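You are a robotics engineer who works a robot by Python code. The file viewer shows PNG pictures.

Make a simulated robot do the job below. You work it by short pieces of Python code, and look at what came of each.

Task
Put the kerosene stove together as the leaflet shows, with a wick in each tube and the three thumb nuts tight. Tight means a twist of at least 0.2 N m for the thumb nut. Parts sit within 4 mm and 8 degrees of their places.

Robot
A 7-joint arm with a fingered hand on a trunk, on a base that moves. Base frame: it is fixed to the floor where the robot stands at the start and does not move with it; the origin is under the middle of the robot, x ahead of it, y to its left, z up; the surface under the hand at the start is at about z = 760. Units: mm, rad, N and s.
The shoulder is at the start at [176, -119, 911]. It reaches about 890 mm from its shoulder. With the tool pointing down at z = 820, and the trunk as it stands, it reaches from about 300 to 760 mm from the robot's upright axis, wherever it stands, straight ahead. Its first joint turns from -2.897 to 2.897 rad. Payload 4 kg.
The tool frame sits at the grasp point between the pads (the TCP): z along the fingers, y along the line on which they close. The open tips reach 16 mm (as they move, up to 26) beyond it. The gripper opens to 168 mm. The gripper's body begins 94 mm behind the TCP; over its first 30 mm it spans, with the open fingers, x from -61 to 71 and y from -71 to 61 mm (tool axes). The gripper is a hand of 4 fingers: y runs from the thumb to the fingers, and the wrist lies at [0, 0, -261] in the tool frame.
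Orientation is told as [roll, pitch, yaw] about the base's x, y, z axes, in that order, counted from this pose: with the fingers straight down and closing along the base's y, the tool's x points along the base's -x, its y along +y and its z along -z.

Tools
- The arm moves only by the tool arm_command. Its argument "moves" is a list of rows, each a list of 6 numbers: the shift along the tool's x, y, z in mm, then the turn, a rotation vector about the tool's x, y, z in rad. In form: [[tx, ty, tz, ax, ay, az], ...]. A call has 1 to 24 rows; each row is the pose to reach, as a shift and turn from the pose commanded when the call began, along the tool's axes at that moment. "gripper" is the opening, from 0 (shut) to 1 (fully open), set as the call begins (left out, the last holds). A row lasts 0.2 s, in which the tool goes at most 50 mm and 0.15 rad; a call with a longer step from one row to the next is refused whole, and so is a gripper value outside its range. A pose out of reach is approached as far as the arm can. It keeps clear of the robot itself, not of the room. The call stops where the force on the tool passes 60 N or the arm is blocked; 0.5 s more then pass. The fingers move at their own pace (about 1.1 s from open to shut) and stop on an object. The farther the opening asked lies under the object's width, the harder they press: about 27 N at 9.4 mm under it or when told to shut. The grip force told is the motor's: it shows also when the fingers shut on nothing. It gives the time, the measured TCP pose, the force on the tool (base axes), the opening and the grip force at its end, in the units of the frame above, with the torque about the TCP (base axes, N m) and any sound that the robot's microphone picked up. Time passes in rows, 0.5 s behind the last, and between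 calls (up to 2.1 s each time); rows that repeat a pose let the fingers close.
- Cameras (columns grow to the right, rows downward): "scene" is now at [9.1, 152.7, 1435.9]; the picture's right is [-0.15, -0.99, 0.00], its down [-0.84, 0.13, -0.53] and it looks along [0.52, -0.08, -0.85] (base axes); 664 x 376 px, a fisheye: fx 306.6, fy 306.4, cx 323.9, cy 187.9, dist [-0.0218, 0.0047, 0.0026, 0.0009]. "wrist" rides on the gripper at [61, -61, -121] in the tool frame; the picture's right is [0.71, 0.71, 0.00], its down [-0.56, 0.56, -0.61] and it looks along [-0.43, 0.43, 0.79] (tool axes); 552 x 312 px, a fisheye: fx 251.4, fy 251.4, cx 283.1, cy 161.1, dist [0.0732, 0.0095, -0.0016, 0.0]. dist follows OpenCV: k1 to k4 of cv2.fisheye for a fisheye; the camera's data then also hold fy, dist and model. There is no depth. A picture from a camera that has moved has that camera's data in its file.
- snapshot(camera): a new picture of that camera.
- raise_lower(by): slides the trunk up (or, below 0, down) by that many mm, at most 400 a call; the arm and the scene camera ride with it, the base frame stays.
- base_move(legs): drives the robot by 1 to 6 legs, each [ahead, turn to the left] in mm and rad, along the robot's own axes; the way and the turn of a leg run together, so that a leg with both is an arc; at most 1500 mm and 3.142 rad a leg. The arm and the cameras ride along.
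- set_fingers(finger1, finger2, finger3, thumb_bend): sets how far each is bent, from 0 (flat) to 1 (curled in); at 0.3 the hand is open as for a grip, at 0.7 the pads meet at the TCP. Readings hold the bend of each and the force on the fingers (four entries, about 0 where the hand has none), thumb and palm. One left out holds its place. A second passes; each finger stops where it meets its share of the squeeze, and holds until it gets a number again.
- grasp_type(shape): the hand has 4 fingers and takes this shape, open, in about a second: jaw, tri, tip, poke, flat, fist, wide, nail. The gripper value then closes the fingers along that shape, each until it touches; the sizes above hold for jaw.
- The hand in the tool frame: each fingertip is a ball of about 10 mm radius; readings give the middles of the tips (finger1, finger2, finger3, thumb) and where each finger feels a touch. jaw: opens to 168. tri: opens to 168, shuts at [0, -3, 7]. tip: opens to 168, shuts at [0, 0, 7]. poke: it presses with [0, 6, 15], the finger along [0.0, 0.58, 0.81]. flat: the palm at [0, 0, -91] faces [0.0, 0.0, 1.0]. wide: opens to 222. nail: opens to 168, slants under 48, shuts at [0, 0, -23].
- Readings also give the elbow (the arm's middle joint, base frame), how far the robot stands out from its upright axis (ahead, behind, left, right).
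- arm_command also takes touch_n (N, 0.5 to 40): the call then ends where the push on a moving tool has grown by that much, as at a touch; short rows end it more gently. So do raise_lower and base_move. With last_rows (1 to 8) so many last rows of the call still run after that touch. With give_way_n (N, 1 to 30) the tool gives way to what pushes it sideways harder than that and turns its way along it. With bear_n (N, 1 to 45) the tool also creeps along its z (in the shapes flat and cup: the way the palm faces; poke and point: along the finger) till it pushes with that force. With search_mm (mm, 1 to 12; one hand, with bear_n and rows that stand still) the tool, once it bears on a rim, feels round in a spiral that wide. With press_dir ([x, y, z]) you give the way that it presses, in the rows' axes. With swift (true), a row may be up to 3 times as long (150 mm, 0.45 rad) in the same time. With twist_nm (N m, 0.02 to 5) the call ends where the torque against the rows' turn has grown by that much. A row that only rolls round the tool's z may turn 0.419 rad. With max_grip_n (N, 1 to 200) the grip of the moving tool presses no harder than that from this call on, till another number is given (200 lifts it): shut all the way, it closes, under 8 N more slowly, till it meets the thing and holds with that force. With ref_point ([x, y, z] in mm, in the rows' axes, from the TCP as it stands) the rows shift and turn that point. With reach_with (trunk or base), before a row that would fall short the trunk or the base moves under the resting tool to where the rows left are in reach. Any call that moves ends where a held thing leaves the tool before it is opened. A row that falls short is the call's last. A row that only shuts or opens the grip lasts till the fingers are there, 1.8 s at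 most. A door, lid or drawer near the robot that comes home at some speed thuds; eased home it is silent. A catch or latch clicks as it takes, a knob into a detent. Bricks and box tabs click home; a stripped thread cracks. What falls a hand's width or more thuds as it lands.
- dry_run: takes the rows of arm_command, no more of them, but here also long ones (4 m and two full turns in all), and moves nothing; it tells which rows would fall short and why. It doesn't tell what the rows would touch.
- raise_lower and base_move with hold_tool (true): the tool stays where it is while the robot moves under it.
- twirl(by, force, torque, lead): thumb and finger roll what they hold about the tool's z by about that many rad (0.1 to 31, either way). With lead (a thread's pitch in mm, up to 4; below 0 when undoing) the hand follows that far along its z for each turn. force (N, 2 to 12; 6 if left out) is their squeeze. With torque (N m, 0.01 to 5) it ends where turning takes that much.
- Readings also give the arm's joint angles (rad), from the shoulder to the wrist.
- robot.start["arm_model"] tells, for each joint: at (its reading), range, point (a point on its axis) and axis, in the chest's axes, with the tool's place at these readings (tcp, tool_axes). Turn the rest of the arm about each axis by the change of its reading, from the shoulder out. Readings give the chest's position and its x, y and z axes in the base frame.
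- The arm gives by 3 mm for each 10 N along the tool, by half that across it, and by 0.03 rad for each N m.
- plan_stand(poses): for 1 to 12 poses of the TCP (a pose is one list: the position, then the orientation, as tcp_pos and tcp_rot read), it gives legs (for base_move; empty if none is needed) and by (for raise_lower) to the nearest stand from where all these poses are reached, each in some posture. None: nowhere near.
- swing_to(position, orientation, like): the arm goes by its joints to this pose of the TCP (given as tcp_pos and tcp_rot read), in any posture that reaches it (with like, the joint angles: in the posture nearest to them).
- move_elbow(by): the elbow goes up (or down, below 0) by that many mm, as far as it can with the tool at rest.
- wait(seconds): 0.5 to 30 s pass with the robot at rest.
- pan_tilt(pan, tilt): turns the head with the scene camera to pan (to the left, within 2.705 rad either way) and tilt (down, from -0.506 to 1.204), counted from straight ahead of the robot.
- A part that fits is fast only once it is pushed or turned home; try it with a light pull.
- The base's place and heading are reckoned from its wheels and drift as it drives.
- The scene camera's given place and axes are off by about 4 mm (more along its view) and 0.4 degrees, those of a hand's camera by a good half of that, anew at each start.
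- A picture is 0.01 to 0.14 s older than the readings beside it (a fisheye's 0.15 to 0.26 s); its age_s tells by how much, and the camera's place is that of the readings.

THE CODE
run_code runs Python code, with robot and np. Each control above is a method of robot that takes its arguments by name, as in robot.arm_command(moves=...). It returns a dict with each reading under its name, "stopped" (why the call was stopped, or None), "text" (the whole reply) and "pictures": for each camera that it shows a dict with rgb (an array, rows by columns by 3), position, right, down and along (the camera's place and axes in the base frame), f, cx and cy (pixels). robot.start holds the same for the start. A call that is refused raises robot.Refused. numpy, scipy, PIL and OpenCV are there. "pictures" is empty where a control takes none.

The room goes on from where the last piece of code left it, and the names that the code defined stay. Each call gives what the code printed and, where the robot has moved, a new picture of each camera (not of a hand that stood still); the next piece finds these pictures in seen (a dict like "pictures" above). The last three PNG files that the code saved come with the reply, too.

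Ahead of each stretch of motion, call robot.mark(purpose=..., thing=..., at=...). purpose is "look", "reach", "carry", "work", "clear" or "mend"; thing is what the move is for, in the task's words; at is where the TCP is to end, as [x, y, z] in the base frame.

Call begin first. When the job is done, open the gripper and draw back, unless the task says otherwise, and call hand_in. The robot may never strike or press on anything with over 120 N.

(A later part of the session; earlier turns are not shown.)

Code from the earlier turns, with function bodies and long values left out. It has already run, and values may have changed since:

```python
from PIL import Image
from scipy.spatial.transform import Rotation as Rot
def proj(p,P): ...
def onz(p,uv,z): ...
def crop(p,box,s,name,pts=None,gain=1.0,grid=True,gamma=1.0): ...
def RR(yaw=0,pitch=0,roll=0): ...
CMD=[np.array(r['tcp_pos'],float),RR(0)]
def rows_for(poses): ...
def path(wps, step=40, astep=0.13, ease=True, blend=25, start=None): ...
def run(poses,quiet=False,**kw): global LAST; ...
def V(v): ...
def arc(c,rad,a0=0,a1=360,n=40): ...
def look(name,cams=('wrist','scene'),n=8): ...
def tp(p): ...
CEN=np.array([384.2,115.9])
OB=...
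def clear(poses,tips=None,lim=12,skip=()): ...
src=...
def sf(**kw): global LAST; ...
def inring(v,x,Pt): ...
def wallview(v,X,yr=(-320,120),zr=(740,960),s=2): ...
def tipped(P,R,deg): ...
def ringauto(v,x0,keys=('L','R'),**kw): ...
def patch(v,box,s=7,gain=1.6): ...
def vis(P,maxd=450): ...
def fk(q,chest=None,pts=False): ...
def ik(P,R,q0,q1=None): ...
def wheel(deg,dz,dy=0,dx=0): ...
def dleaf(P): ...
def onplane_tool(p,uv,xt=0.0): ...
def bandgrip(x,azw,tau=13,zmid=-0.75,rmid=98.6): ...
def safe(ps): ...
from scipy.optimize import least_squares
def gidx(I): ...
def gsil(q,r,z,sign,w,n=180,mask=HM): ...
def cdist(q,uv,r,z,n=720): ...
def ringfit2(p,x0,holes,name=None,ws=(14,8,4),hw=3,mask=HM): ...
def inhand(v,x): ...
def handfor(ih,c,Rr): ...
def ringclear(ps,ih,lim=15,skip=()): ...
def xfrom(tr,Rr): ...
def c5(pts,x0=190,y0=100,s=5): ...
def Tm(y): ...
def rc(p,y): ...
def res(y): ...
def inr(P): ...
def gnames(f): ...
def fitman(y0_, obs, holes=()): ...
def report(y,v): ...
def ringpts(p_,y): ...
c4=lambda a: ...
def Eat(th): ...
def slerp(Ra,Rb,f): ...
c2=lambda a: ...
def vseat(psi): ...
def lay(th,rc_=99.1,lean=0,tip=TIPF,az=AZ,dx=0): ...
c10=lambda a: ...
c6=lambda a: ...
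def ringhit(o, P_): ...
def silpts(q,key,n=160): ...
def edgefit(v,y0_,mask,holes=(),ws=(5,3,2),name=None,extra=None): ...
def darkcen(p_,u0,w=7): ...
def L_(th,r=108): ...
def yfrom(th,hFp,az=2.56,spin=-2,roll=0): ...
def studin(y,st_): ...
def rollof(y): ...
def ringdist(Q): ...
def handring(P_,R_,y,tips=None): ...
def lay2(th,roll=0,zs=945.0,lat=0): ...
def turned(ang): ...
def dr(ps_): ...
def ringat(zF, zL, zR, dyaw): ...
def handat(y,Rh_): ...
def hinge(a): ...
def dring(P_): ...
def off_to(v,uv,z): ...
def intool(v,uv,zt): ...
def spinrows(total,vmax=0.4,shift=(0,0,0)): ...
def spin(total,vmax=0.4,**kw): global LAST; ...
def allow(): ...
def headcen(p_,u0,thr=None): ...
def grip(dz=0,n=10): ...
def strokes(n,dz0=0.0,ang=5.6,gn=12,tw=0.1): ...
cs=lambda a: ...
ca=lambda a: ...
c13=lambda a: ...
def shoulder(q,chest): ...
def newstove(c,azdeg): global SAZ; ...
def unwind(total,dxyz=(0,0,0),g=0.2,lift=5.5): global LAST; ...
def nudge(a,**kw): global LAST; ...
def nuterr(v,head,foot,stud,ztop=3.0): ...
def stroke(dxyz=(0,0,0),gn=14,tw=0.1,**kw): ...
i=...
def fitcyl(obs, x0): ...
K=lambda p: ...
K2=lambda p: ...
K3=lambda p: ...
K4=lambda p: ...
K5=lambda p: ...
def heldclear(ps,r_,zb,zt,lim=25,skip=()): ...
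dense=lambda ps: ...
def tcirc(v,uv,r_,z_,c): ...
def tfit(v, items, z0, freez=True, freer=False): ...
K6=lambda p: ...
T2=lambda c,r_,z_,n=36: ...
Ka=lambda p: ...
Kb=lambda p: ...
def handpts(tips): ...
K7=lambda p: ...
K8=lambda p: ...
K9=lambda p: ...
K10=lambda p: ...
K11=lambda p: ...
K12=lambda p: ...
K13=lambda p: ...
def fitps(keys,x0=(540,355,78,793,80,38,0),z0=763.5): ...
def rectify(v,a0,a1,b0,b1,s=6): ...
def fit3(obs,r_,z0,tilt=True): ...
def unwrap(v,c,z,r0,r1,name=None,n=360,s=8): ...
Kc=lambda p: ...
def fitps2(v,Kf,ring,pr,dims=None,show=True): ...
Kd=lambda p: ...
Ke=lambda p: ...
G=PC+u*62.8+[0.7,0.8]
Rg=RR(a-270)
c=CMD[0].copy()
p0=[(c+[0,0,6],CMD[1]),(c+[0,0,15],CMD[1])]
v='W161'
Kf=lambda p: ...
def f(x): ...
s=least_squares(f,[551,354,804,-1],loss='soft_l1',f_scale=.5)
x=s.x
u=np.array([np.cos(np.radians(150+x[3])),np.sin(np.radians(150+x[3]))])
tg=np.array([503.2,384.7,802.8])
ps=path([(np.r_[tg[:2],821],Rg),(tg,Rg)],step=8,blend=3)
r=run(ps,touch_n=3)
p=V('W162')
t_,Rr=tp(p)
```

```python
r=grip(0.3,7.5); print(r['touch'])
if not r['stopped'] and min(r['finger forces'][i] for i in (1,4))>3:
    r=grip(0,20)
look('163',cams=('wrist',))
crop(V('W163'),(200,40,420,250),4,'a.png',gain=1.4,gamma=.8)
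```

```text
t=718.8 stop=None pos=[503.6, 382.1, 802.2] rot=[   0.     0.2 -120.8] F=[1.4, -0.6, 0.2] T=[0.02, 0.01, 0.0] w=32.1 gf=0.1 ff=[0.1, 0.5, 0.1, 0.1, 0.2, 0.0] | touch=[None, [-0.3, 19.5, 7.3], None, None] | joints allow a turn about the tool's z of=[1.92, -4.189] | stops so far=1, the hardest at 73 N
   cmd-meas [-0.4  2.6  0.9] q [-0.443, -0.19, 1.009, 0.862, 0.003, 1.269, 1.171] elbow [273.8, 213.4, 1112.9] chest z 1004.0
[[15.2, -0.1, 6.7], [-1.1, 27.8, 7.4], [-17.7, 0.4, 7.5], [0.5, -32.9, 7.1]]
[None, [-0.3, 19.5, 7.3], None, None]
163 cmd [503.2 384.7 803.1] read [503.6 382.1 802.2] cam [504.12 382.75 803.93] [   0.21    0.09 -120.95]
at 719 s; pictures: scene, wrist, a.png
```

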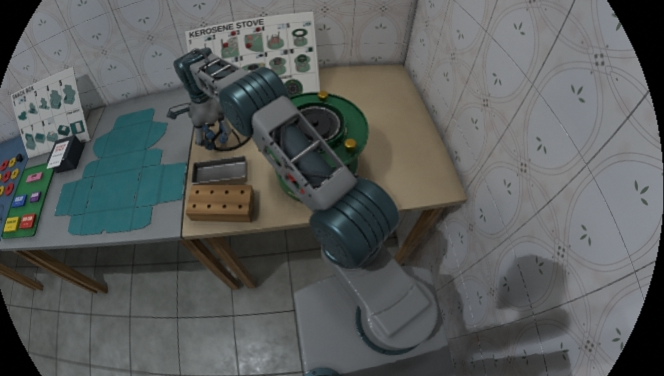

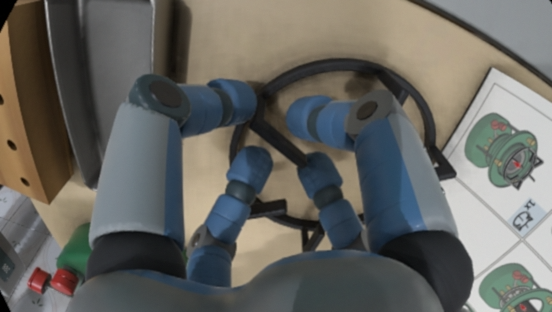

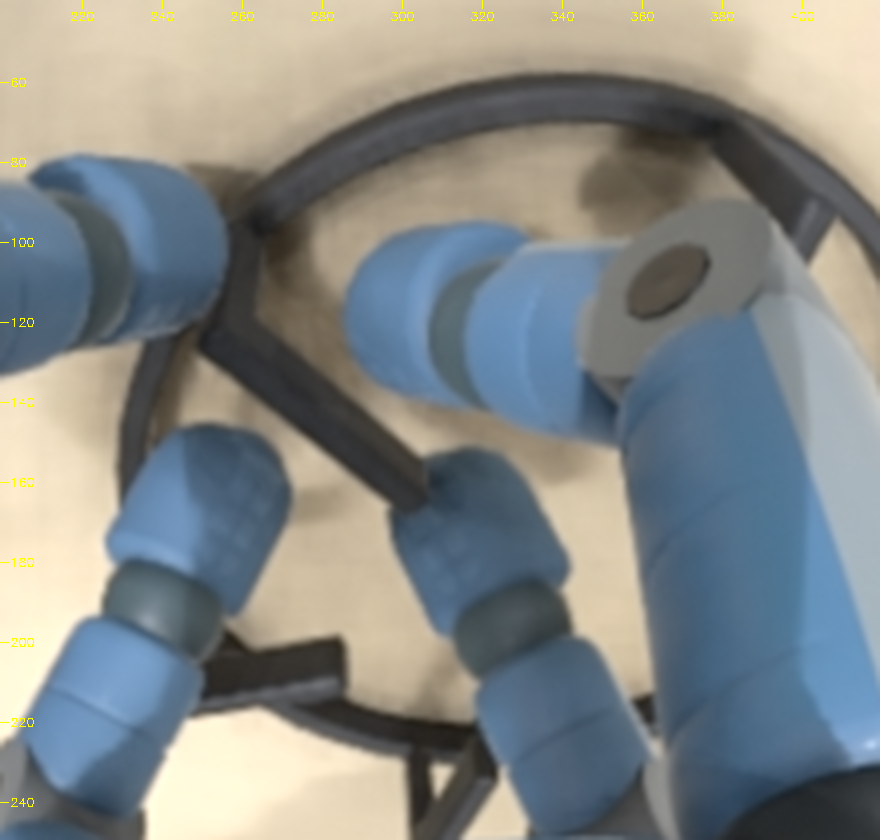

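```python
r=run([(CMD[0],CMD[1])]*4,gripper=0.0,max_grip_n=20); print(r['fingertips']); look('164',cams=('wrist',))
crop(V('W164'),(200,40,420,250),4,'a.png',gain=1.4,gamma=.8)
```

```text
t=720.9 stop=None pos=[503.1, 383.8, 802.4] rot=[   0.     0.2 -120.8] F=[1.3, -0.1, 0.3] T=[-0.01, 0.01, -0.01] w=28.7 gf=19.1 ff=[17.9, 16.8, 16.0, 0.0, 17.3, 0.1] | mean force=[0.11, -0.17, 0.22] | touch=[[2.7, -0.3, 6.8], [0.1, 19.3, 6.1], [-2.3, -0.4, 6.5], [0.4, -24.2, 6.1]] | joints allow a turn about the tool's z of=[1.92, -4.189] | stops so far=1, the hardest at 73 N
   cmd-meas [0.1 0.9 0.7] q [-0.443, -0.192, 1.005, 0.867, 0.003, 1.267, 1.171] elbow [273.8, 213.4, 1112.9] chest z 1004.0
[[9.8, -0.2, 6.6], [0.6, 26.0, 5.6], [-9.0, -0.3, 6.5], [0.4, -30.2, 6.3]]
164 cmd [503.2 384.7 803.1] read [503.1 383.8 802.4] cam [502.68 382.76 801.83] [   0.11    0.08 -120.93]
at 721 s; pictures: scene, wrist, a.png
```

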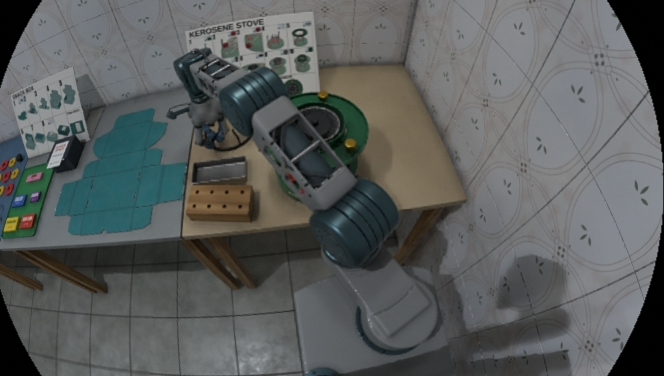

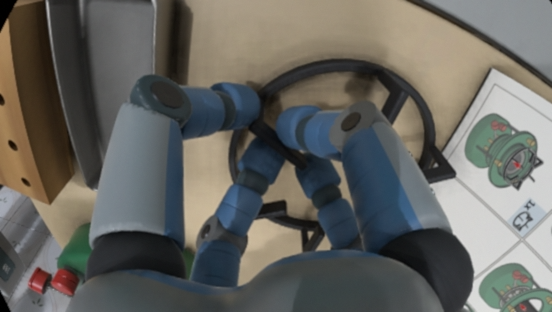

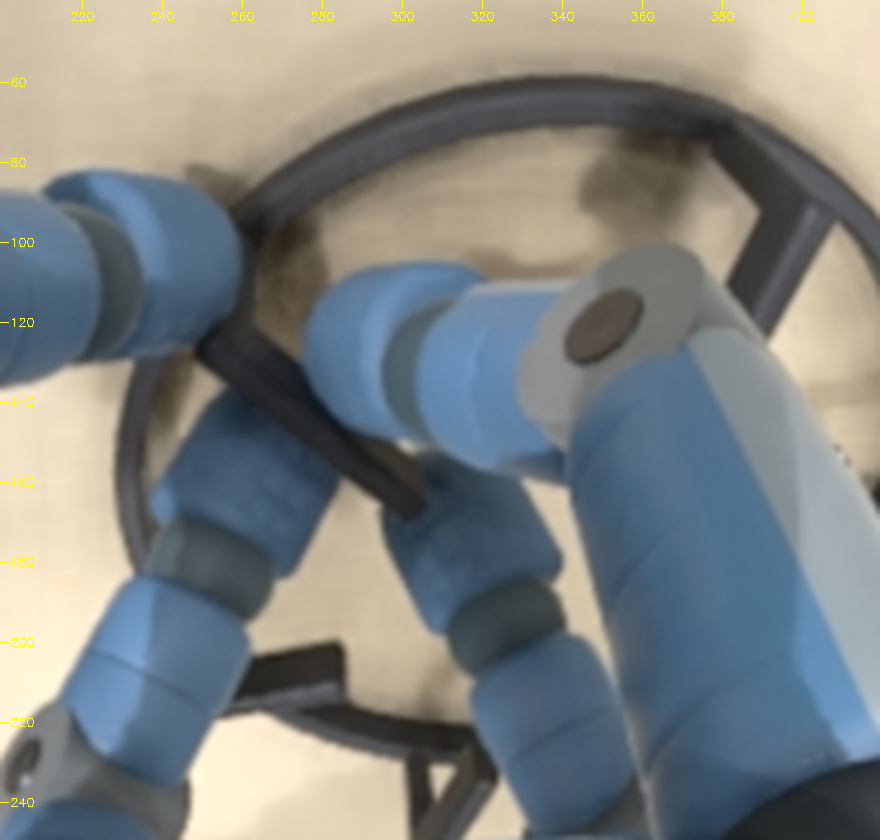

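```python
c=CMD[0].copy()
ps=[(c+[0,0,z],Rg) for z in (3,9,17,25)]
assert safe(ps)
robot.mark(purpose="carry",thing="pan support",at=[323,145,975])
r=run(ps); print(r['fingertips']); look('165')
crop(V('W165'),(200,40,470,260),4,'a.png',gain=1.4,gamma=.8)
crop(V('S165'),(175,85,275,190),9,'b.png',gain=1.5,gamma=.8)
```

```text
t=722.3 stop=None pos=[504.5, 382.2, 828.6] rot=[   0.1   -0.1 -121. ] F=[-0.4, 0.2, -3.7] T=[0.1, 0.2, -0.01] w=28.9 gf=20.0 ff=[18.8, 17.7, 17.1, 0.1, 20.8, 0.0] | touch=[[2.8, -1.1, 7.0], [0.5, 19.7, 6.3], [-2.2, -0.2, 5.9], [-0.1, -22.8, 6.7]] | joints allow a turn about the tool's z of=[1.92, -4.189] | stops so far=1, the hardest at 73 N
   cmd-meas [-1.3  2.5 -0.5] q [-0.452, -0.18, 0.979, 0.822, 0.014, 1.34, 1.159] elbow [271.3, 214.2, 1121.7] chest z 1004.0
[[9.8, -0.2, 6.6], [0.5, 26.9, 7.4], [-9.0, -0.3, 6.5], [0.1, -30.1, 4.6]]
165 cmd [503.2 384.7 828.1] read [504.5 382.2 828.6] cam [503.87 381.96 829.66] [   0.18   -0.06 -120.84]
at 722 s; pictures: scene, wrist, a.png, b.png
```

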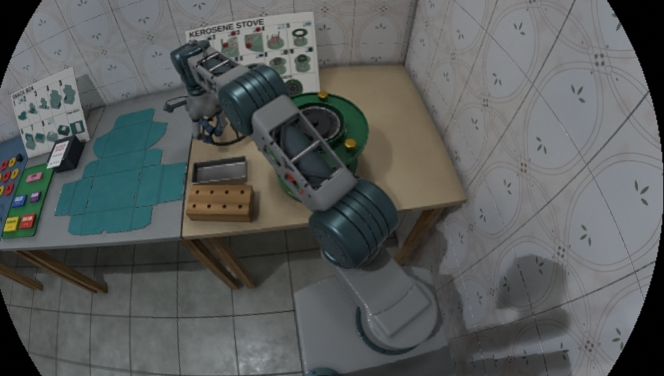

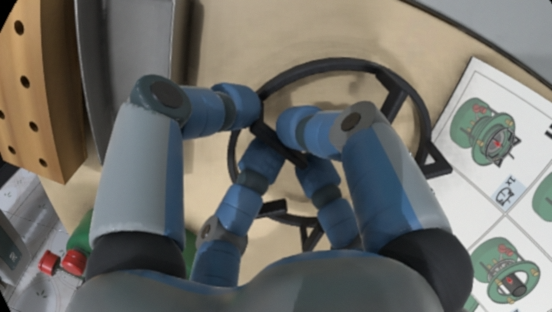

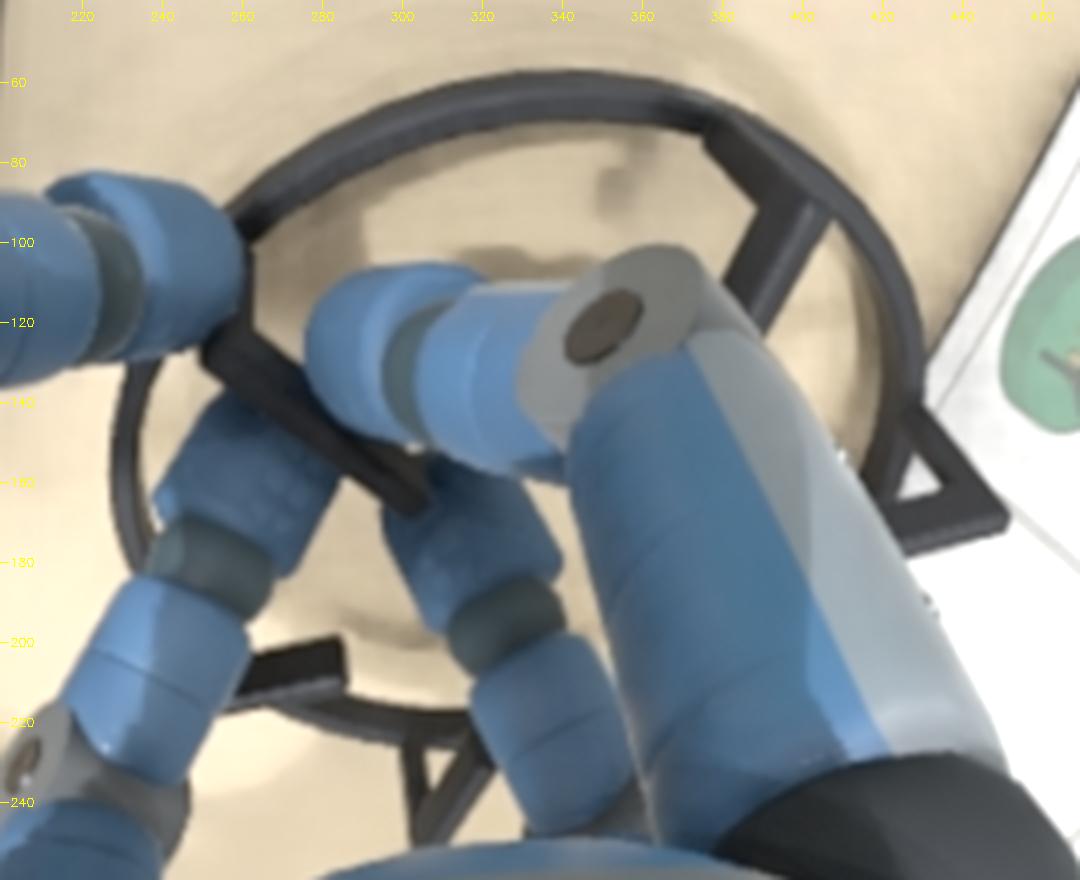

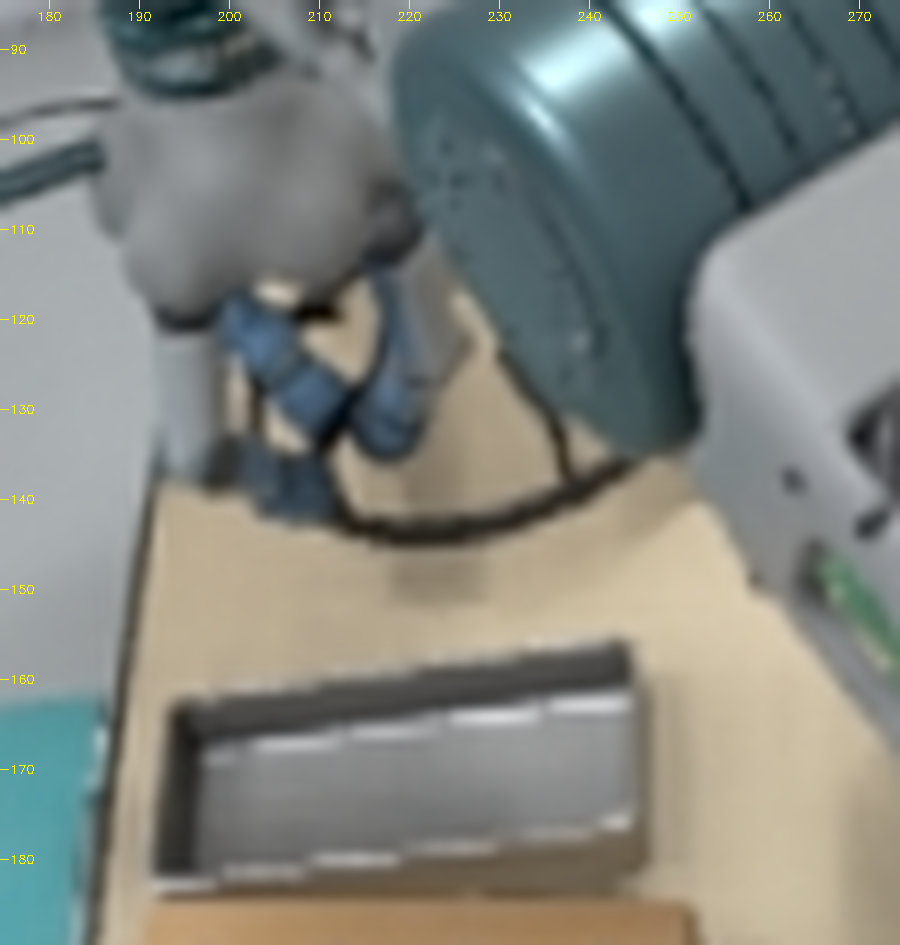

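```python
def psmodel(y):
    # pose of the support in the tool frame: gripped prong along -y, z up = tool -z
    B=np.array([[0,-1,0],[-1,0,0],[0,0,-1.]]).T
    return np.array(y[:3]),Rot.from_rotvec(y[3:6]).as_matrix()@B
def fitheld(v,pts,ring,y0=(0.2,60.2,42,0,0,0)):
    p=V(v); t_,Rr=tp(p)
    def W(y,Q): o,M=psmodel(y); return t_+(o+np.array(Q,float)@M.T)@Rr.T
    def f(y):
        o=[(proj(p,W(y,[[r_*np.cos(np.radians(a)),r_*np.sin(np.radians(a)),z]])).ravel()-uv) for (a,r_,z),uv in pts]
        C=proj(p,W(y,arc([0,0,8.5],81.7,0,360,720))); d=np.linalg.norm(ring[:,None]-C[None,:-1],axis=2); j=d.argmin(1); t=C[j+1]-C[j]; t/=np.linalg.norm(t,axis=1,keepdims=True); e=ring-C[j]; o.append(e[:,0]*t[:,1]-e[:,1]*t[:,0])
        return np.concatenate(o)
    s=least_squares(f,np.array(y0,float),x_scale=[1,1,1,.01,.01,.01],loss='soft_l1',f_scale=.5); print(v,s.x[:3].round(1),np.degrees(s.x[3:]).round(1),'rms',np.sqrt((s.fun**2).mean()).round(2)); return s.x
Kg=lambda q:c5(q,200,40,4); G1=lambda q:Kg([q])[0]
y164=fitheld('W164',[((0,84,44),G1((210,342))),((0,41.7,44),G1((420,512))),((-60,84,44),G1((826,207))),((60,41.7,44),G1((345,690))),((-120,84,44),np.array([456,176.]))],Kg([(330,160),(440,108),(570,92),(660,100),(128,460),(135,400),(350,735),(400,748)]))
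y165=fitheld('W165',[((0,84,44),G1((214,349))),((0,41.7,44),G1((420,511))),((-60,84,44),G1((822,203))),((60,41.7,44),G1((346,684))),((-120,84,44),G1((1008,524)))],Kg([(330,152),(440,103),(570,88),(660,98),(870,250),(908,330),(122,460),(130,400),(350,724),(395,735)]))
```

```text
W164 [ 1.8 58.9 39.9] [1.4 0.3 0.5] rms 1.23
W165 [ 0.5 57.9 43.8] [ 4.  -0.7  0.3] rms 1.38
at 722 s; pictures: none, as the robot has not moved
```

```python
c=CMD[0].copy(); oc=np.array([-0.3,58.8,45.5])
az=SAZ+150; R2=RR(az-270)@Rot.from_rotvec([np.radians(-2.8),0,0]).as_matrix()
tgt=np.r_[CEN,930.1]-R2@oc; print(az,tgt,(R2@oc).round(1))
R1=RR(-125)@Rot.from_rotvec([np.radians(-2.8),0,0]).as_matrix()
ps=path([(c+[-8,-8,45],R1),([465,342,965],R1),([440,310,1032],slerp(R1,R2,.3)),(np.r_[tgt[:2]+[10,14],1034],R2),(np.r_[tgt[:2],1022],R2),(np.r_[tgt[:2],1003],R2)],step=30,blend=16)
print(len(ps),dr(ps)); cl=clear(dense(ps),lim=25); print(cl)
Q=np.vstack([arc(oc,r_,0,360,48) for r_ in (79,84.5)]+[arc(oc-[0,0,44],84,0,360,48)]); best={}
for P_,R_ in dense(ps):
    for k,fn in OB.items():
        d=fn(P_+Q@R_.T).min()
        if d<25 and d<best.get(k,(99,))[0]: best[k]=(round(float(d),1),P_.round().tolist())
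print(best)
if safe(ps) and all(v_[0]>6 for v_ in list(cl.values())+list(best.values())):
    robot.mark(purpose="carry",thing="pan support",at=[float(tgt[0]),float(tgt[1]),1003])
    r=run(ps+[ps[-1]],max_grip_n=25); print(r['fingertips']); look('166')
    crop(V('W166'),(200,20,470,260),4,'a.png',gain=1.4,gamma=.8)
    crop(V('S166'),(255,70,375,190),8,'b.png',gain=1.5,gamma=.8)
```

```text
131.7 [322.98 145.51 972.67] [ 40.3 -45.7 -42.6]
17 would fall short: row 6, 7, 8, 9, 10, 11, 12 (row 6: the arm can't take that pose from this posture; short by 19.0 mm and 0.017 rad; another posture of the arm reaches the last pose; with reach_with the robot looks for a place fro
{}
{'leaflet': (12.1, [503.0, 384.0, 832.0]), 'nutL': (5.3, [323.0, 146.0, 1003.0]), 'casing': (9.0, [323.0, 146.0, 1003.0]), 'postL': (14.6, [323.0, 146.0, 1003.0]), 'nutF': (11.6, [323.0, 146.0, 1003.0]), 'nutR': (8.1, [323.0, 146.0, 1003.0]), 'postR': (17.7, [323.0, 146.0, 1003.0]), 'postF': (20.3, [323.0, 146.0, 1003.0]), 'ring': (19.9, [323.0, 146.0, 1003.0]), 'outer': (24.0, [323.0, 146.0, 1003.0])}
DRY: would fall short: row 6, 7, 8, 9, 10, 11, 12 (row 6: the arm can't take that pose from this posture; short by 19.0 mm and 0.017 rad; another posture of the arm reaches the last pose; with reach_with the robot looks for a place from which the rows are in reach)
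fingertips at the last pose, as now bent (base frame): [[330.0, 151.0, 995.0], [340.0, 125.0, 997.0], [316.0, 139.0, 996.0], [303.0, 167.0,
at 722 s; pictures: scene, wrist
```

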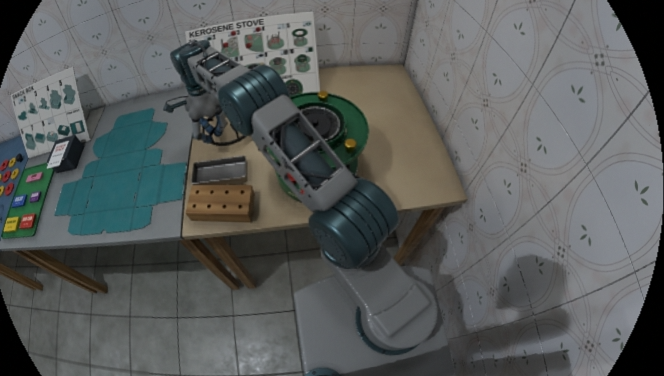

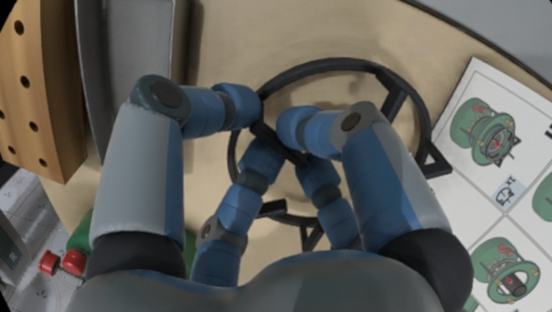

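```python
ps=path([(c+[-18,-6,40],R1),([435,360,940],R1),([380,338,1030],slerp(R1,R2,.3)),(np.r_[tgt[:2]+[4,16],1032],R2),(np.r_[tgt[:2],1022],R2),(np.r_[tgt[:2],1004],R2)],step=30,blend=16)
print(len(ps),dr(ps)); cl=clear(dense(ps),lim=25); print(cl); best={}
for P_,R_ in dense(ps[:-3]):
    for k,fn in OB.items():
        d=fn(P_+Q@R_.T).min()
        if d<25 and d<best.get(k,(99,))[0]: best[k]=(round(float(d),1),P_.round().tolist())
print(best)
if safe(ps) and all(v_[0]>10 for v_ in list(cl.values())+list(best.values())):
    robot.mark(purpose="carry",thing="pan support",at=[float(tgt[0]),float(tgt[1]),1004])
    r=run(ps+[ps[-1]],max_grip_n=25); print(r['fingertips']); look('166')
    crop(V('W166'),(200,20,470,260),4,'a.png',gain=1.4,gamma=.8)
    crop(V('S166'),(255,70,375,190),8,'b.png',gain=1.5,gamma=.8)
```

```text
17 would fall short: row 8, 9, 10, 11 (row 8: the arm can't take that pose from this posture; short by 23.0 mm and 0.017 rad; another posture of the arm reaches the last pose; with reach_with the robot looks for a place from which th
{}
{'leaflet': (12.9, [502.0, 384.0, 831.0]), 'ring': (21.4, [403.0, 347.0, 993.0])}
DRY: would fall short: row 8, 9, 10, 11 (row 8: the arm can't take that pose from this posture; short by 23.0 mm and 0.017 rad; another posture of the arm reaches the last pose; with reach_with the robot looks for a place from which the rows are in reach)
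fingertips at the last pose, as now bent (base frame): [[330.0, 151.0, 996.0], [340.0, 125.0, 998.0], [316.0, 139.0, 997.0], [303.0, 167.0, 996.0]]
at 722 s; pictures: scene, wrist
```

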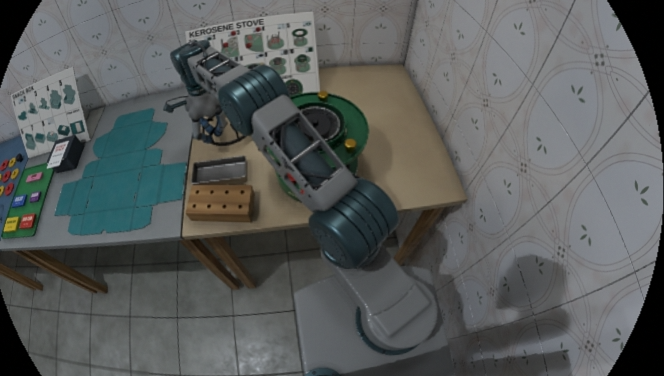

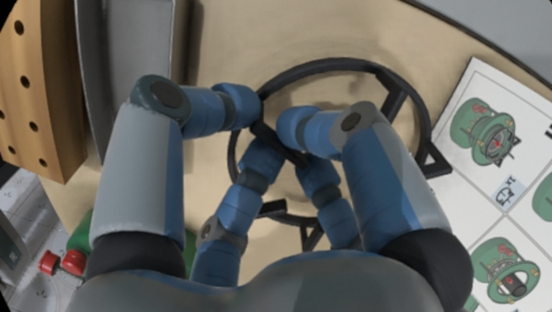

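```python
print(robot.dry_run(moves=rows_for(ps))['text'][:600]); print([p_[0].round().tolist() for p_ in ps])
def mk(w,step=30): return path(w+[(np.r_[tgt[:2]+[4,16],1028],R2),(np.r_[tgt[:2],1020],R2),(np.r_[tgt[:2],1004],R2)],step=step,blend=14)
def chk(ps):
    best={}
    for P_,R_ in dense(ps[:-3]):
        for k,fn in OB.items():
            d=fn(P_+Q@R_.T).min()
            if d<25 and d<best.get(k,(99,))[0]: best[k]=(round(float(d),1),P_.round().tolist())
    return best
C={}
C['a']=mk([(c+[-18,-6,40],R1),([430,355,940],R1),([385,315,1018],slerp(R1,R2,.3))])
C['b']=mk([(c+[-18,-6,40],R1),([400,365,930],R1),([330,345,1018],slerp(R1,R2,.3))])
C['c']=mk([(c+[-18,-14,40],R1),([470,320,930],R1),([450,290,1016],slerp(R1,R2,.3))])
C['d']=mk([(c+[-18,-6,40],R1),([435,360,940],R1),([380,338,1022],slerp(R1,R2,.3))],22)
for k,ps in C.items(): print(k,len(ps),dr(ps)[:150],chk(ps))
```

```text
would fall short: row 8, 9, 10, 11 (row 8: the arm can't take that pose from this posture; short by 23.0 mm and 0.017 rad; another posture of the arm reaches the last pose; with reach_with the robot looks for a place from which the rows are in reach)
fingertips at the last pose, as now bent (base frame): [[330.0, 151.0, 996.0], [340.0, 125.0, 998.0], [316.0, 139.0, 997.0], [303.0, 167.0, 996.0]]
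[[497.0, 383.0, 841.0], [485.0, 378.0, 867.0], [469.0, 373.0, 891.0], [453.0, 367.0, 915.0], [436.0, 361.0, 938.0], [421.0, 355.0, 962.0], [406.0, 349.0, 987.0], [391.0, 343.0, 1011.0], [377.0, 328.0, 1030.0], [369.0, 300.0, 1030.0], [360.0, 272.0, 1031.0], [352.0, 244.0, 1031.0], [343.0, 216.0, 1031.0], [335.0, 188.0, 1032.0], [327.0, 160.0, 1029.0], [323.0, 146.0, 1014.0], [323.0, 146.0, 1004.0]]
a 16 would fall short: row 9 (row 9: the arm can't take that pose from this posture; short by 18.0 mm and 0.017 rad; another posture of the arm reaches the {'leaflet': (12.9, [502.0, 384.0, 831.0]), 'ring': (6.2, [402.0, 330.0, 988.0]), 'nutL': (21.9, [374.0, 286.0, 1020.0]), 'casing': (23.1, [372.0, 280.0, 1020.0]), 'inner': (22.8, [351.0, 225.0, 1024.0])}
b 18 every row is in reach {'leaflet': (12.8, [502.0, 384.0, 831.0]), 'ring': (10.8, [356.0, 352.0, 985.0]), 'nutL': (22.9, [336.0, 341.0, 1010.0]), 'inner': (24.3, [328.0, 233.0, 1024.0])}
c 16 would fall short: row 7, 8, 9, 10 (row 7: the arm can't take that pose from this posture; short by 10.0 mm and 0.0 rad; another posture of the arm rea {'leaflet': (12.7, [502.0, 384.0, 831.0]), 'ring': (8.2, [457.0, 300.0, 988.0]), 'casing': (20.9, [414.0, 252.0, 1020.0]), 'nutL': (21.7, [394.0, 231.0, 1022.0]), 'inner': (20.9, [378.0, 215.0, 1023.0])}
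d 22 would fall short: row 10, 11, 12, 13, 14 (row 10: the arm can't take that pose from this posture; short by 7.0 mm and 0.0 rad; another posture of the  {'table': (24.7, [502.0, 384.0, 831.0]), 'leaflet': (11.9, [502.0, 384.0, 831.0]), 'ring': (19.6, [402.0, 347.0, 990.0])}
at 722 s; pictures: scene, wrist
```

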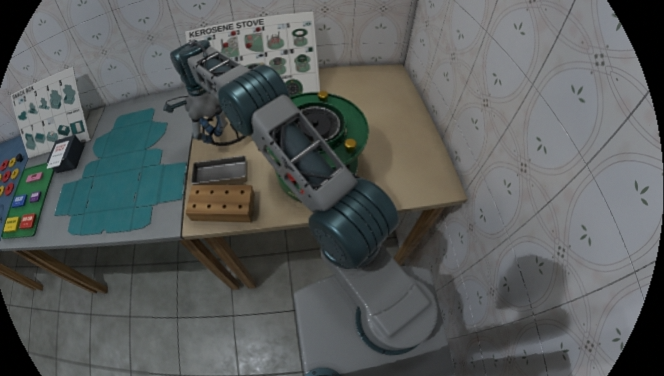

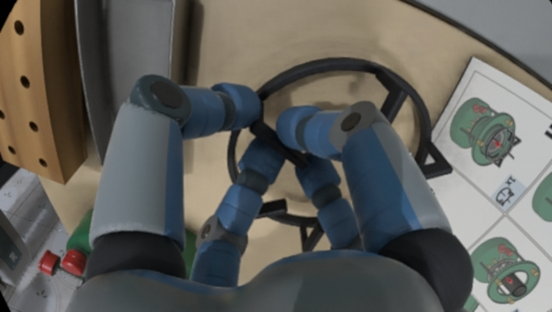

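```python
ok=None
for w in ([(c+[-18,-4,40],R1),([395,378,930],R1),([318,362,1022],slerp(R1,R2,.3))],[(c+[-18,-4,40],R1),([395,372,930],R1),([322,355,1020],slerp(R1,R2,.3))],[(c+[-18,-6,40],R1),([400,365,930],R1),([330,345,1018],slerp(R1,R2,.3))]):
    ps=mk(w); b=chk(ps); t=dr(ps); print(len(ps),t[:100],b,clear(dense(ps),lim=25))
    if t.startswith('every') and all(v_[0]>10 for v_ in b.values()): ok=ps; break
if ok:
    robot.mark(purpose="carry",thing="pan support",at=[float(tgt[0]),float(tgt[1]),1004])
    r=run(ok+[ok[-1]],max_grip_n=25); print(r['fingertips']); look('166')
    crop(V('W166'),(200,20,470,260),4,'a.png',gain=1.4,gamma=.8)
    crop(V('S166'),(255,70,375,190),8,'b.png',gain=1.5,gamma=.8)
```

```text
19 every row is in reach {'leaflet': (12.8, [502.0, 384.0, 831.0])} {}
t=727.8 stop=None pos=[324.8, 143.7, 1003.5] rot=[   3.1    0.1 -138.3] F=[0.3, 0.1, -3.1] T=[0.16, 0.14, 0.0] w=28.6 gf=24.9 ff=[23.4, 25.1, 22.5, 0.0, 23.1, 0.0] | touch=[[3.2, 1.0, 5.5], [0.3, 20.4, 6.3], [-3.0, 0.6, 6.4], [0.2, -22.7, 5.4]] | joints allow a turn about the tool's z of=[2.269, -4.189] | stops so far=1, the hardest at 73 N
   cmd-meas [-1.82  1.81  0.5 ] q [-0.628, 0.326, -0.246, 1.955, 0.293, 1.403, 0.853] elbow [36.8, 89.0, 1269.3] chest z 1004.3
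[[9.1, -0.1, 7.1], [0.1, 25.7, 5.9], [-9.0, -0.3, 6.5], [-0.7, -29.1, 4.6]]
166 cmd [ 322.98  145.51 1004.  ] read [ 324.8  143.7 1003.5] cam [ 324.02  142.62 1004.03] [   3.15    0.11 -138.2 ]
Traceback (most recent call last):
  File "code349", line 8, in <module>
    crop(V('W166'),(200,20,470,260),4,'a.png',gain=1.4,gamma=.8)
         ~^^^^^^^^
  File "code18", line 51, in V
    def V(v): return cal(VIEWS[v],d=DV.get(v,np.zeros(6)))
                     ~~~^^^^^^^^^^^^^^^^^^^^^^^^^^^^^^^^^^
  File "code18", line 10, in cal
    return mk(p,t+R@(TN+mw[:3]),R@CN@Rot.from_rotvec(mw[3:]).as_matrix())
TypeError: mk() takes from 1 to 2 positional arguments but 3 were given
at 728 s; pictures: scene, wrist
```

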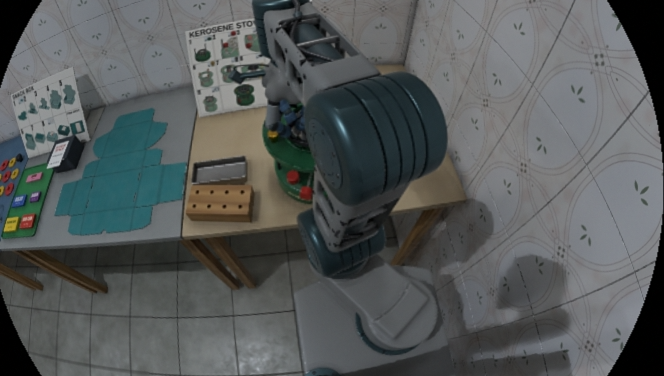

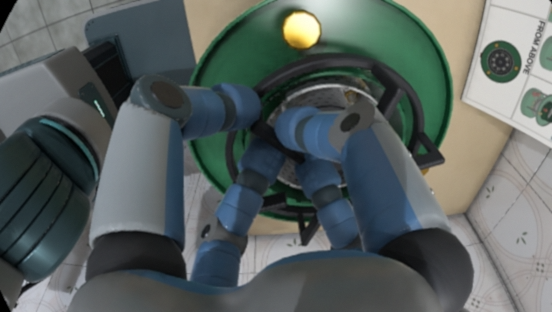

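```python
import linecache
L=linecache.getlines('code18'); i=[k for k,l in enumerate(L) if l.startswith('def mk')][0]; j=i+1
while L[j].startswith(' '): j+=1
src=''.join(L[i:j]); print(src); exec(src)
crop(V('W166'),(190,0,470,260),4,'a.png',gain=1.8,gamma=.75)
```

```text
Traceback (most recent call last):
  File "code350", line 2, in <module>
    L=linecache.getlines('code18'); i=[k for k,l in enumerate(L) if l.startswith('def mk')][0]; j=i+1
                                      ~~~~~~~~~~~~~~~~~~~~~~~~~~~~~~~~~~~~~~~~~~~~~~~~~~~~~^^^
IndexError: list index out of range
at 728 s; pictures: none, as the robot has not moved
```

```python
def mk(p,pos,C):
    q=dict(p); q['position']=np.array(pos); q['right'],q['down'],q['along']=C.T; return q
crop(V('W166'),(190,0,470,260),4,'a.png',gain=1.8,gamma=.75)
```

```text
at 728 s; pictures: a.png
```

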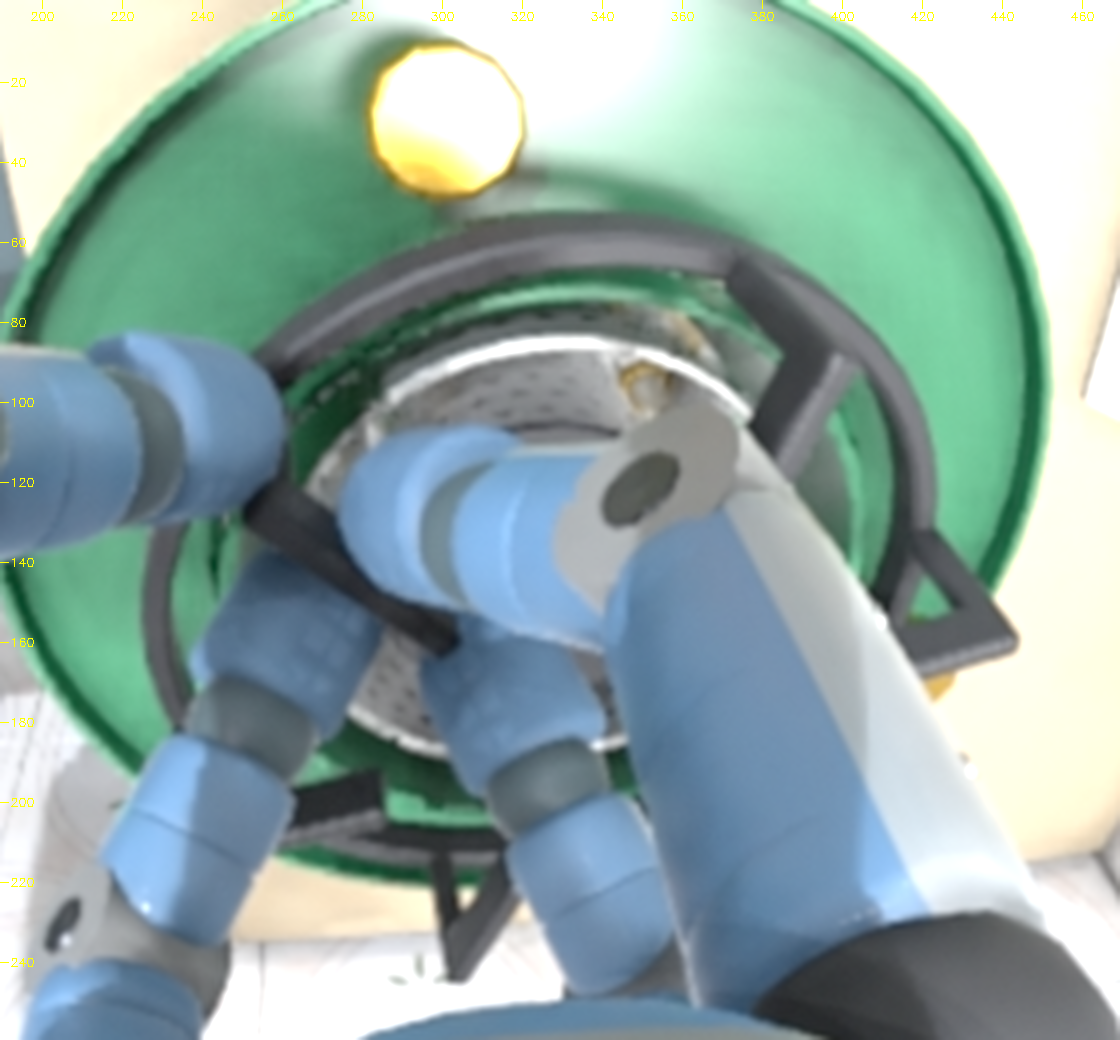

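```python
Kh=lambda q:c5(q,190,0,4); H1=lambda q:Kh([q])[0]; v='W166'
y166=fitheld(v,[((0,84,44),H1((258,513))),((0,41.7,44),H1((450,648))),((-60,84,44),H1((845,362))),((60,41.7,44),H1((384,818))),((-120,84,44),H1((1017,645))),((120,84,44),H1((456,980)))],Kh([(330,318),(440,262),(580,232),(680,238),(880,385),(912,460),(155,610),(162,545),(350,848),(420,858)]))
def heldworld(v,y):
    t_,Rr=tp(V(v)); o,M=psmodel(y); Mw=Rr@M; c_=t_+Rr@o
    print('support centre',c_.round(1),'up',Mw[:,2].round(3),'tilt',np.degrees(np.arccos(Mw[2,2])).round(1),'prong az',np.degrees(np.arctan2(Mw[1,0],Mw[0,0])).round(1)); return c_,Mw
cw,Mw=heldworld(v,y166)
o1=fit3([(v,Kh([(560,342),(640,355),(710,390),(470,352),(400,385),(320,470),(360,722),(420,750),(610,742)]))],55.1,950,False)
o2=fit3([(v,Kh([(1048,380),(1030,250),(960,110),(830,15),(230,45),(100,170),(20,300),(20,640),(80,735),(1025,560),(400,885)]))],123.8,940,False)
print('nut L',onz(V(v),H1((447,120)),954))
print(tp(V(v))[0])
```

```text
W166 [-0.4 54.4 52. ] [ 8.6 -1.2  0.2] rms 1.71
support centre [361.9  99.8 955.1] up [ 0.08 -0.06  0.99] tilt 5.6 prong az 131.5
[360.3 101.3 951.1] [-0. -0.] rms 0.66
[364.9 100.1 941.1] [0. 0.] rms 1.08
nut L [342.33 197.97 954.  ]
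[ 324.02  142.62 1004.03]
at 728 s; pictures: none, as the robot has not moved
```

```python
t_,Rr=tp(V(v)); o=y166[:3]
R3=R2@Rot.from_rotvec([np.radians(-3.6),np.radians(0.8),0]).as_matrix()
base=CMD[0]+R2@o+[0.5,0.4,0]
at_=lambda dz,R:base+[0,0,dz]-R@o
ps=path([(at_(-6,R3),R3)],step=4,astep=0.02,ease=False)
ps+=path([(at_(-29,R3),R3)],step=4,ease=False,start=ps[-1])
print(len(ps),ps[-1][0],dr(ps)); assert safe(ps)
robot.mark(purpose="carry",thing="pan support",at=list(map(float,at_(-24,R3))))
r=run(ps,touch_n=2.5); print(r['fingertips']); look('167')
crop(V('W167'),(190,0,470,260),4,'a.png',gain=1.8,gamma=.75)
```

```text
10 [320.97 147.67 971.33] every row is in reach
t=730.5 stop=stopped in row 10: the force on the tool changed by as much as was asked; the commanded pose now lies on the row's line, as far along as the tool got pos=[320.8, 146.2, 973.7] rot=[   7.     1.  -138.1] F=[0.2, -1.2, -1.1] T=[-0.02, -0.02, 0.01] w=28.7 gf=24.9 ff=[24.1, 27.5, 23.1, 0.1, 20.3, 0.0] | touch=[[3.1, -0.6, 5.5], [0.2, 20.0, 4.3], [-2.7, 0.4, 5.5], [-0.3, -23.2, 6.2]] | joints allow a turn about the tool's z of=[2.269, -4.189] | stops so far=1, the hardest at 73 N | stopped in row 10=the force on the tool changed by as much as was asked; the commanded pose now lies on the row's line, as far along as the tool got
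   cmd-meas [0. 0. 0.] q [-0.679, 0.321, -0.283, 2.096, 0.344, 1.248, 0.869] elbow [27.7, 94.1, 1265.4] chest z 1004.2
[[8.6, -0.3, 5.7], [-0.2, 25.5, 5.7], [-9.0, -0.3, 6.5], [-0.1, -30.9, 5.6]]
167 cmd [320.8 146.2 973.7] read [320.8 146.2 973.7] cam [320.42 145.03 974.56] [   6.89    1.09 -138.05]
at 731 s; pictures: scene, wrist, a.png
```

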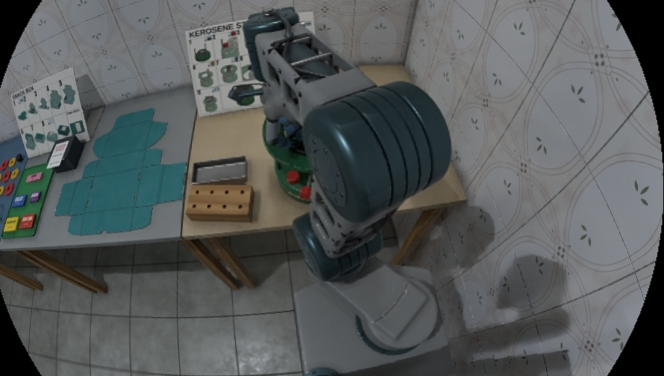

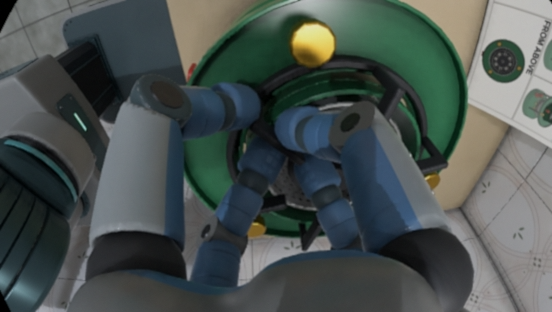

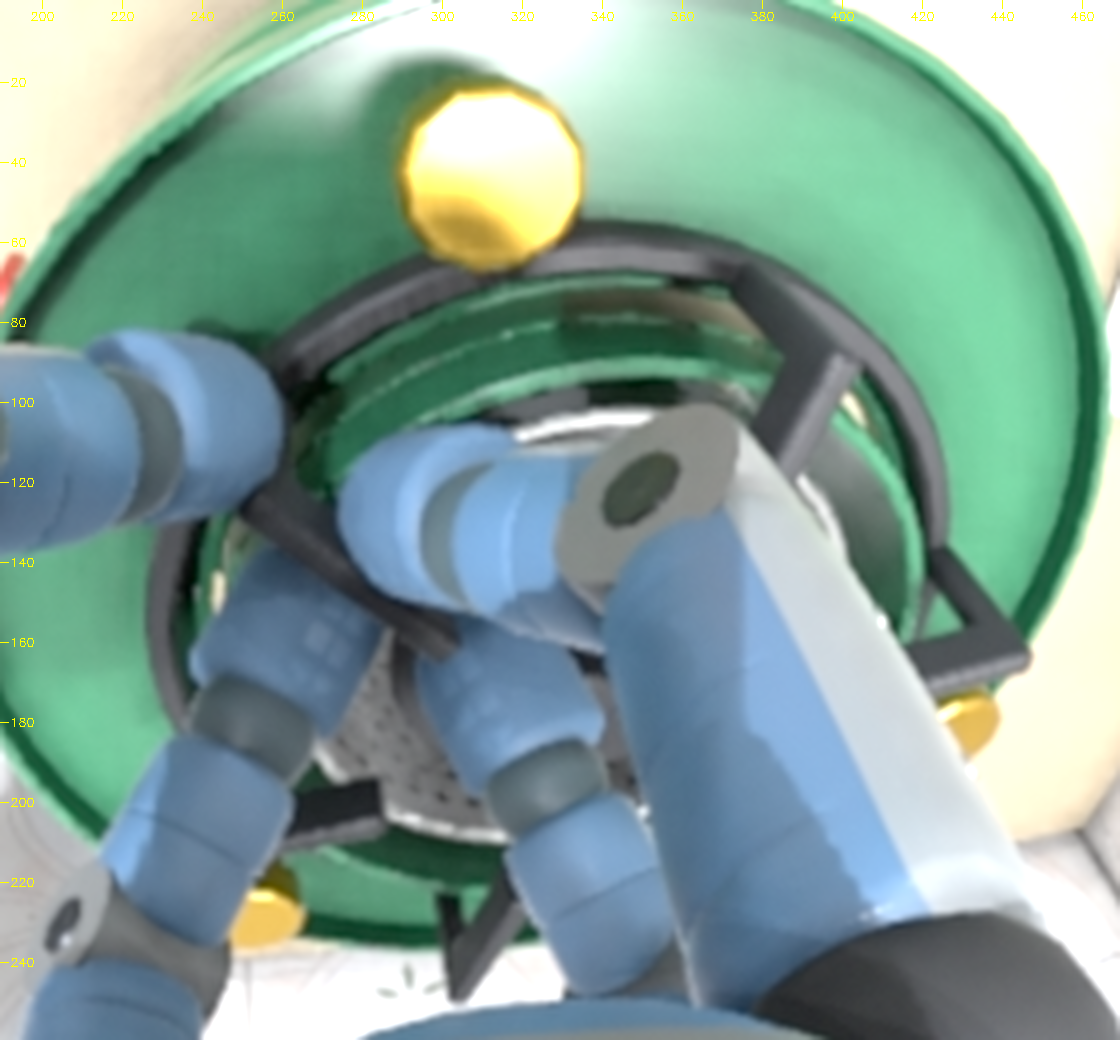

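```python
v='W167'
y167=fitheld(v,[((0,84,44),H1((255,508))),((0,41.7,44),H1((450,652))),((-60,84,44),H1((848,364))),((60,41.7,44),H1((384,822))),((-120,84,44),H1((1029,661))),((120,84,44),H1((459,1000)))],Kh([(330,325),(410,280),(600,240),(680,243),(890,385),(925,460),(158,610),(165,545)]))
cw,Mw=heldworld(v,y167)
o2=fit3([(v,Kh([(1106,380),(1085,250),(1010,110),(860,15),(260,45),(120,170),(20,300),(20,735),(90,830),(1085,540),(400,946),(500,946)]))],123.8,940,False)
N={k:onz(V(v),H1(q),954) for k,q in (('L',(493,176)),('R',(262,922)),('F',(966,728)))}; print(N,np.mean(list(N.values()),0))
Image.fromarray(unwrap(v,[363,100.5],936,62,100,n=1080,s=12)).save('a.png')
```

```text
W167 [ 0.2 55.8 49.1] [ 6.1 -0.7 -0. ] rms 1.55
support centre [362.1 100.1 932.5] up [-0.01  0.01  1.  ] tilt 0.9 prong az 131.9
[366.1 100.8 938.6] [-0. -0.] rms 1.32
{'L': array([342.7 , 197.72, 954.  ]), 'R': array([290.87,  28.2 , 954.  ]), 'F': array([463.47,  68.15, 954.  ])} [365.68  98.03 954.  ]
at 731 s; pictures: a.png
```

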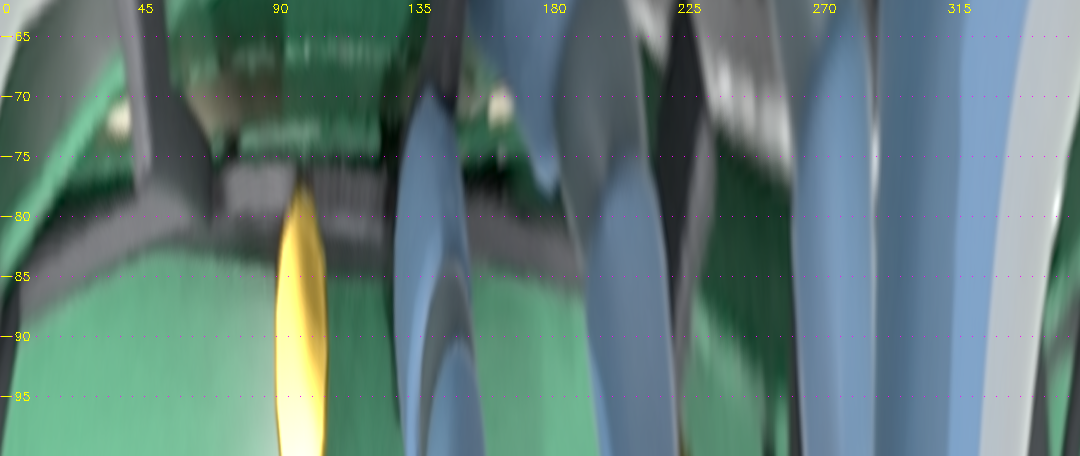

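```python
c=CMD[0].copy(); R_=CMD[1]; R4=RR(-138)
ps=[(c,R_),(c,R_),(c+[0,0,6],R_),(c+[0,0,20],R_),(c+[0,0,42],slerp(R_,R4,.3)),(c+[4,-6,62],slerp(R_,R4,.7)),(c+[10,-16,72],R4),(c+[10,-16,72],R4)]
assert safe(ps)
robot.mark(purpose="clear",thing="pan support",at=list(map(float,ps[-1][0])))
r=run(ps,gripper=0.3,max_grip_n=200); print(r['fingertips']); look('168')
crop(V('W168'),(170,0,450,220),4,'a.png',gain=1.6,gamma=.75)
```

```text
t=733.4 stop=None pos=[330.5, 130.5, 1044.0] rot=[  -0.3   -0.2 -138.1] F=[0.0, -0.2, 0.1] T=[-0.06, 0.0, 0.0] w=67.7 gf=0.1 ff=[0.0, 0.0, 0.0, 0.0, 0.0, 0.0] | joints allow a turn about the tool's z of=[3.142, -5.411] | stops so far=1, the hardest at 73 N
   cmd-meas [ 0.3 -0.3  1.7] q [-0.576, 0.3, -0.194, 1.763, 0.456, 1.58, 0.66] elbow [54.2, 84.9, 1269.2] chest z 1004.3
[[42.1, -0.2, 7.4], [0.4, 43.3, 7.1], [-42.4, -0.3, 6.3], [0.3, -43.0, 5.5]]
168 cmd [ 330.8  130.2 1045.7] read [ 330.5  130.5 1044. ] cam [ 328.3   130.17 1044.48] [  -0.33   -0.21 -138.05]
at 733 s; pictures: scene, wrist, a.png
```

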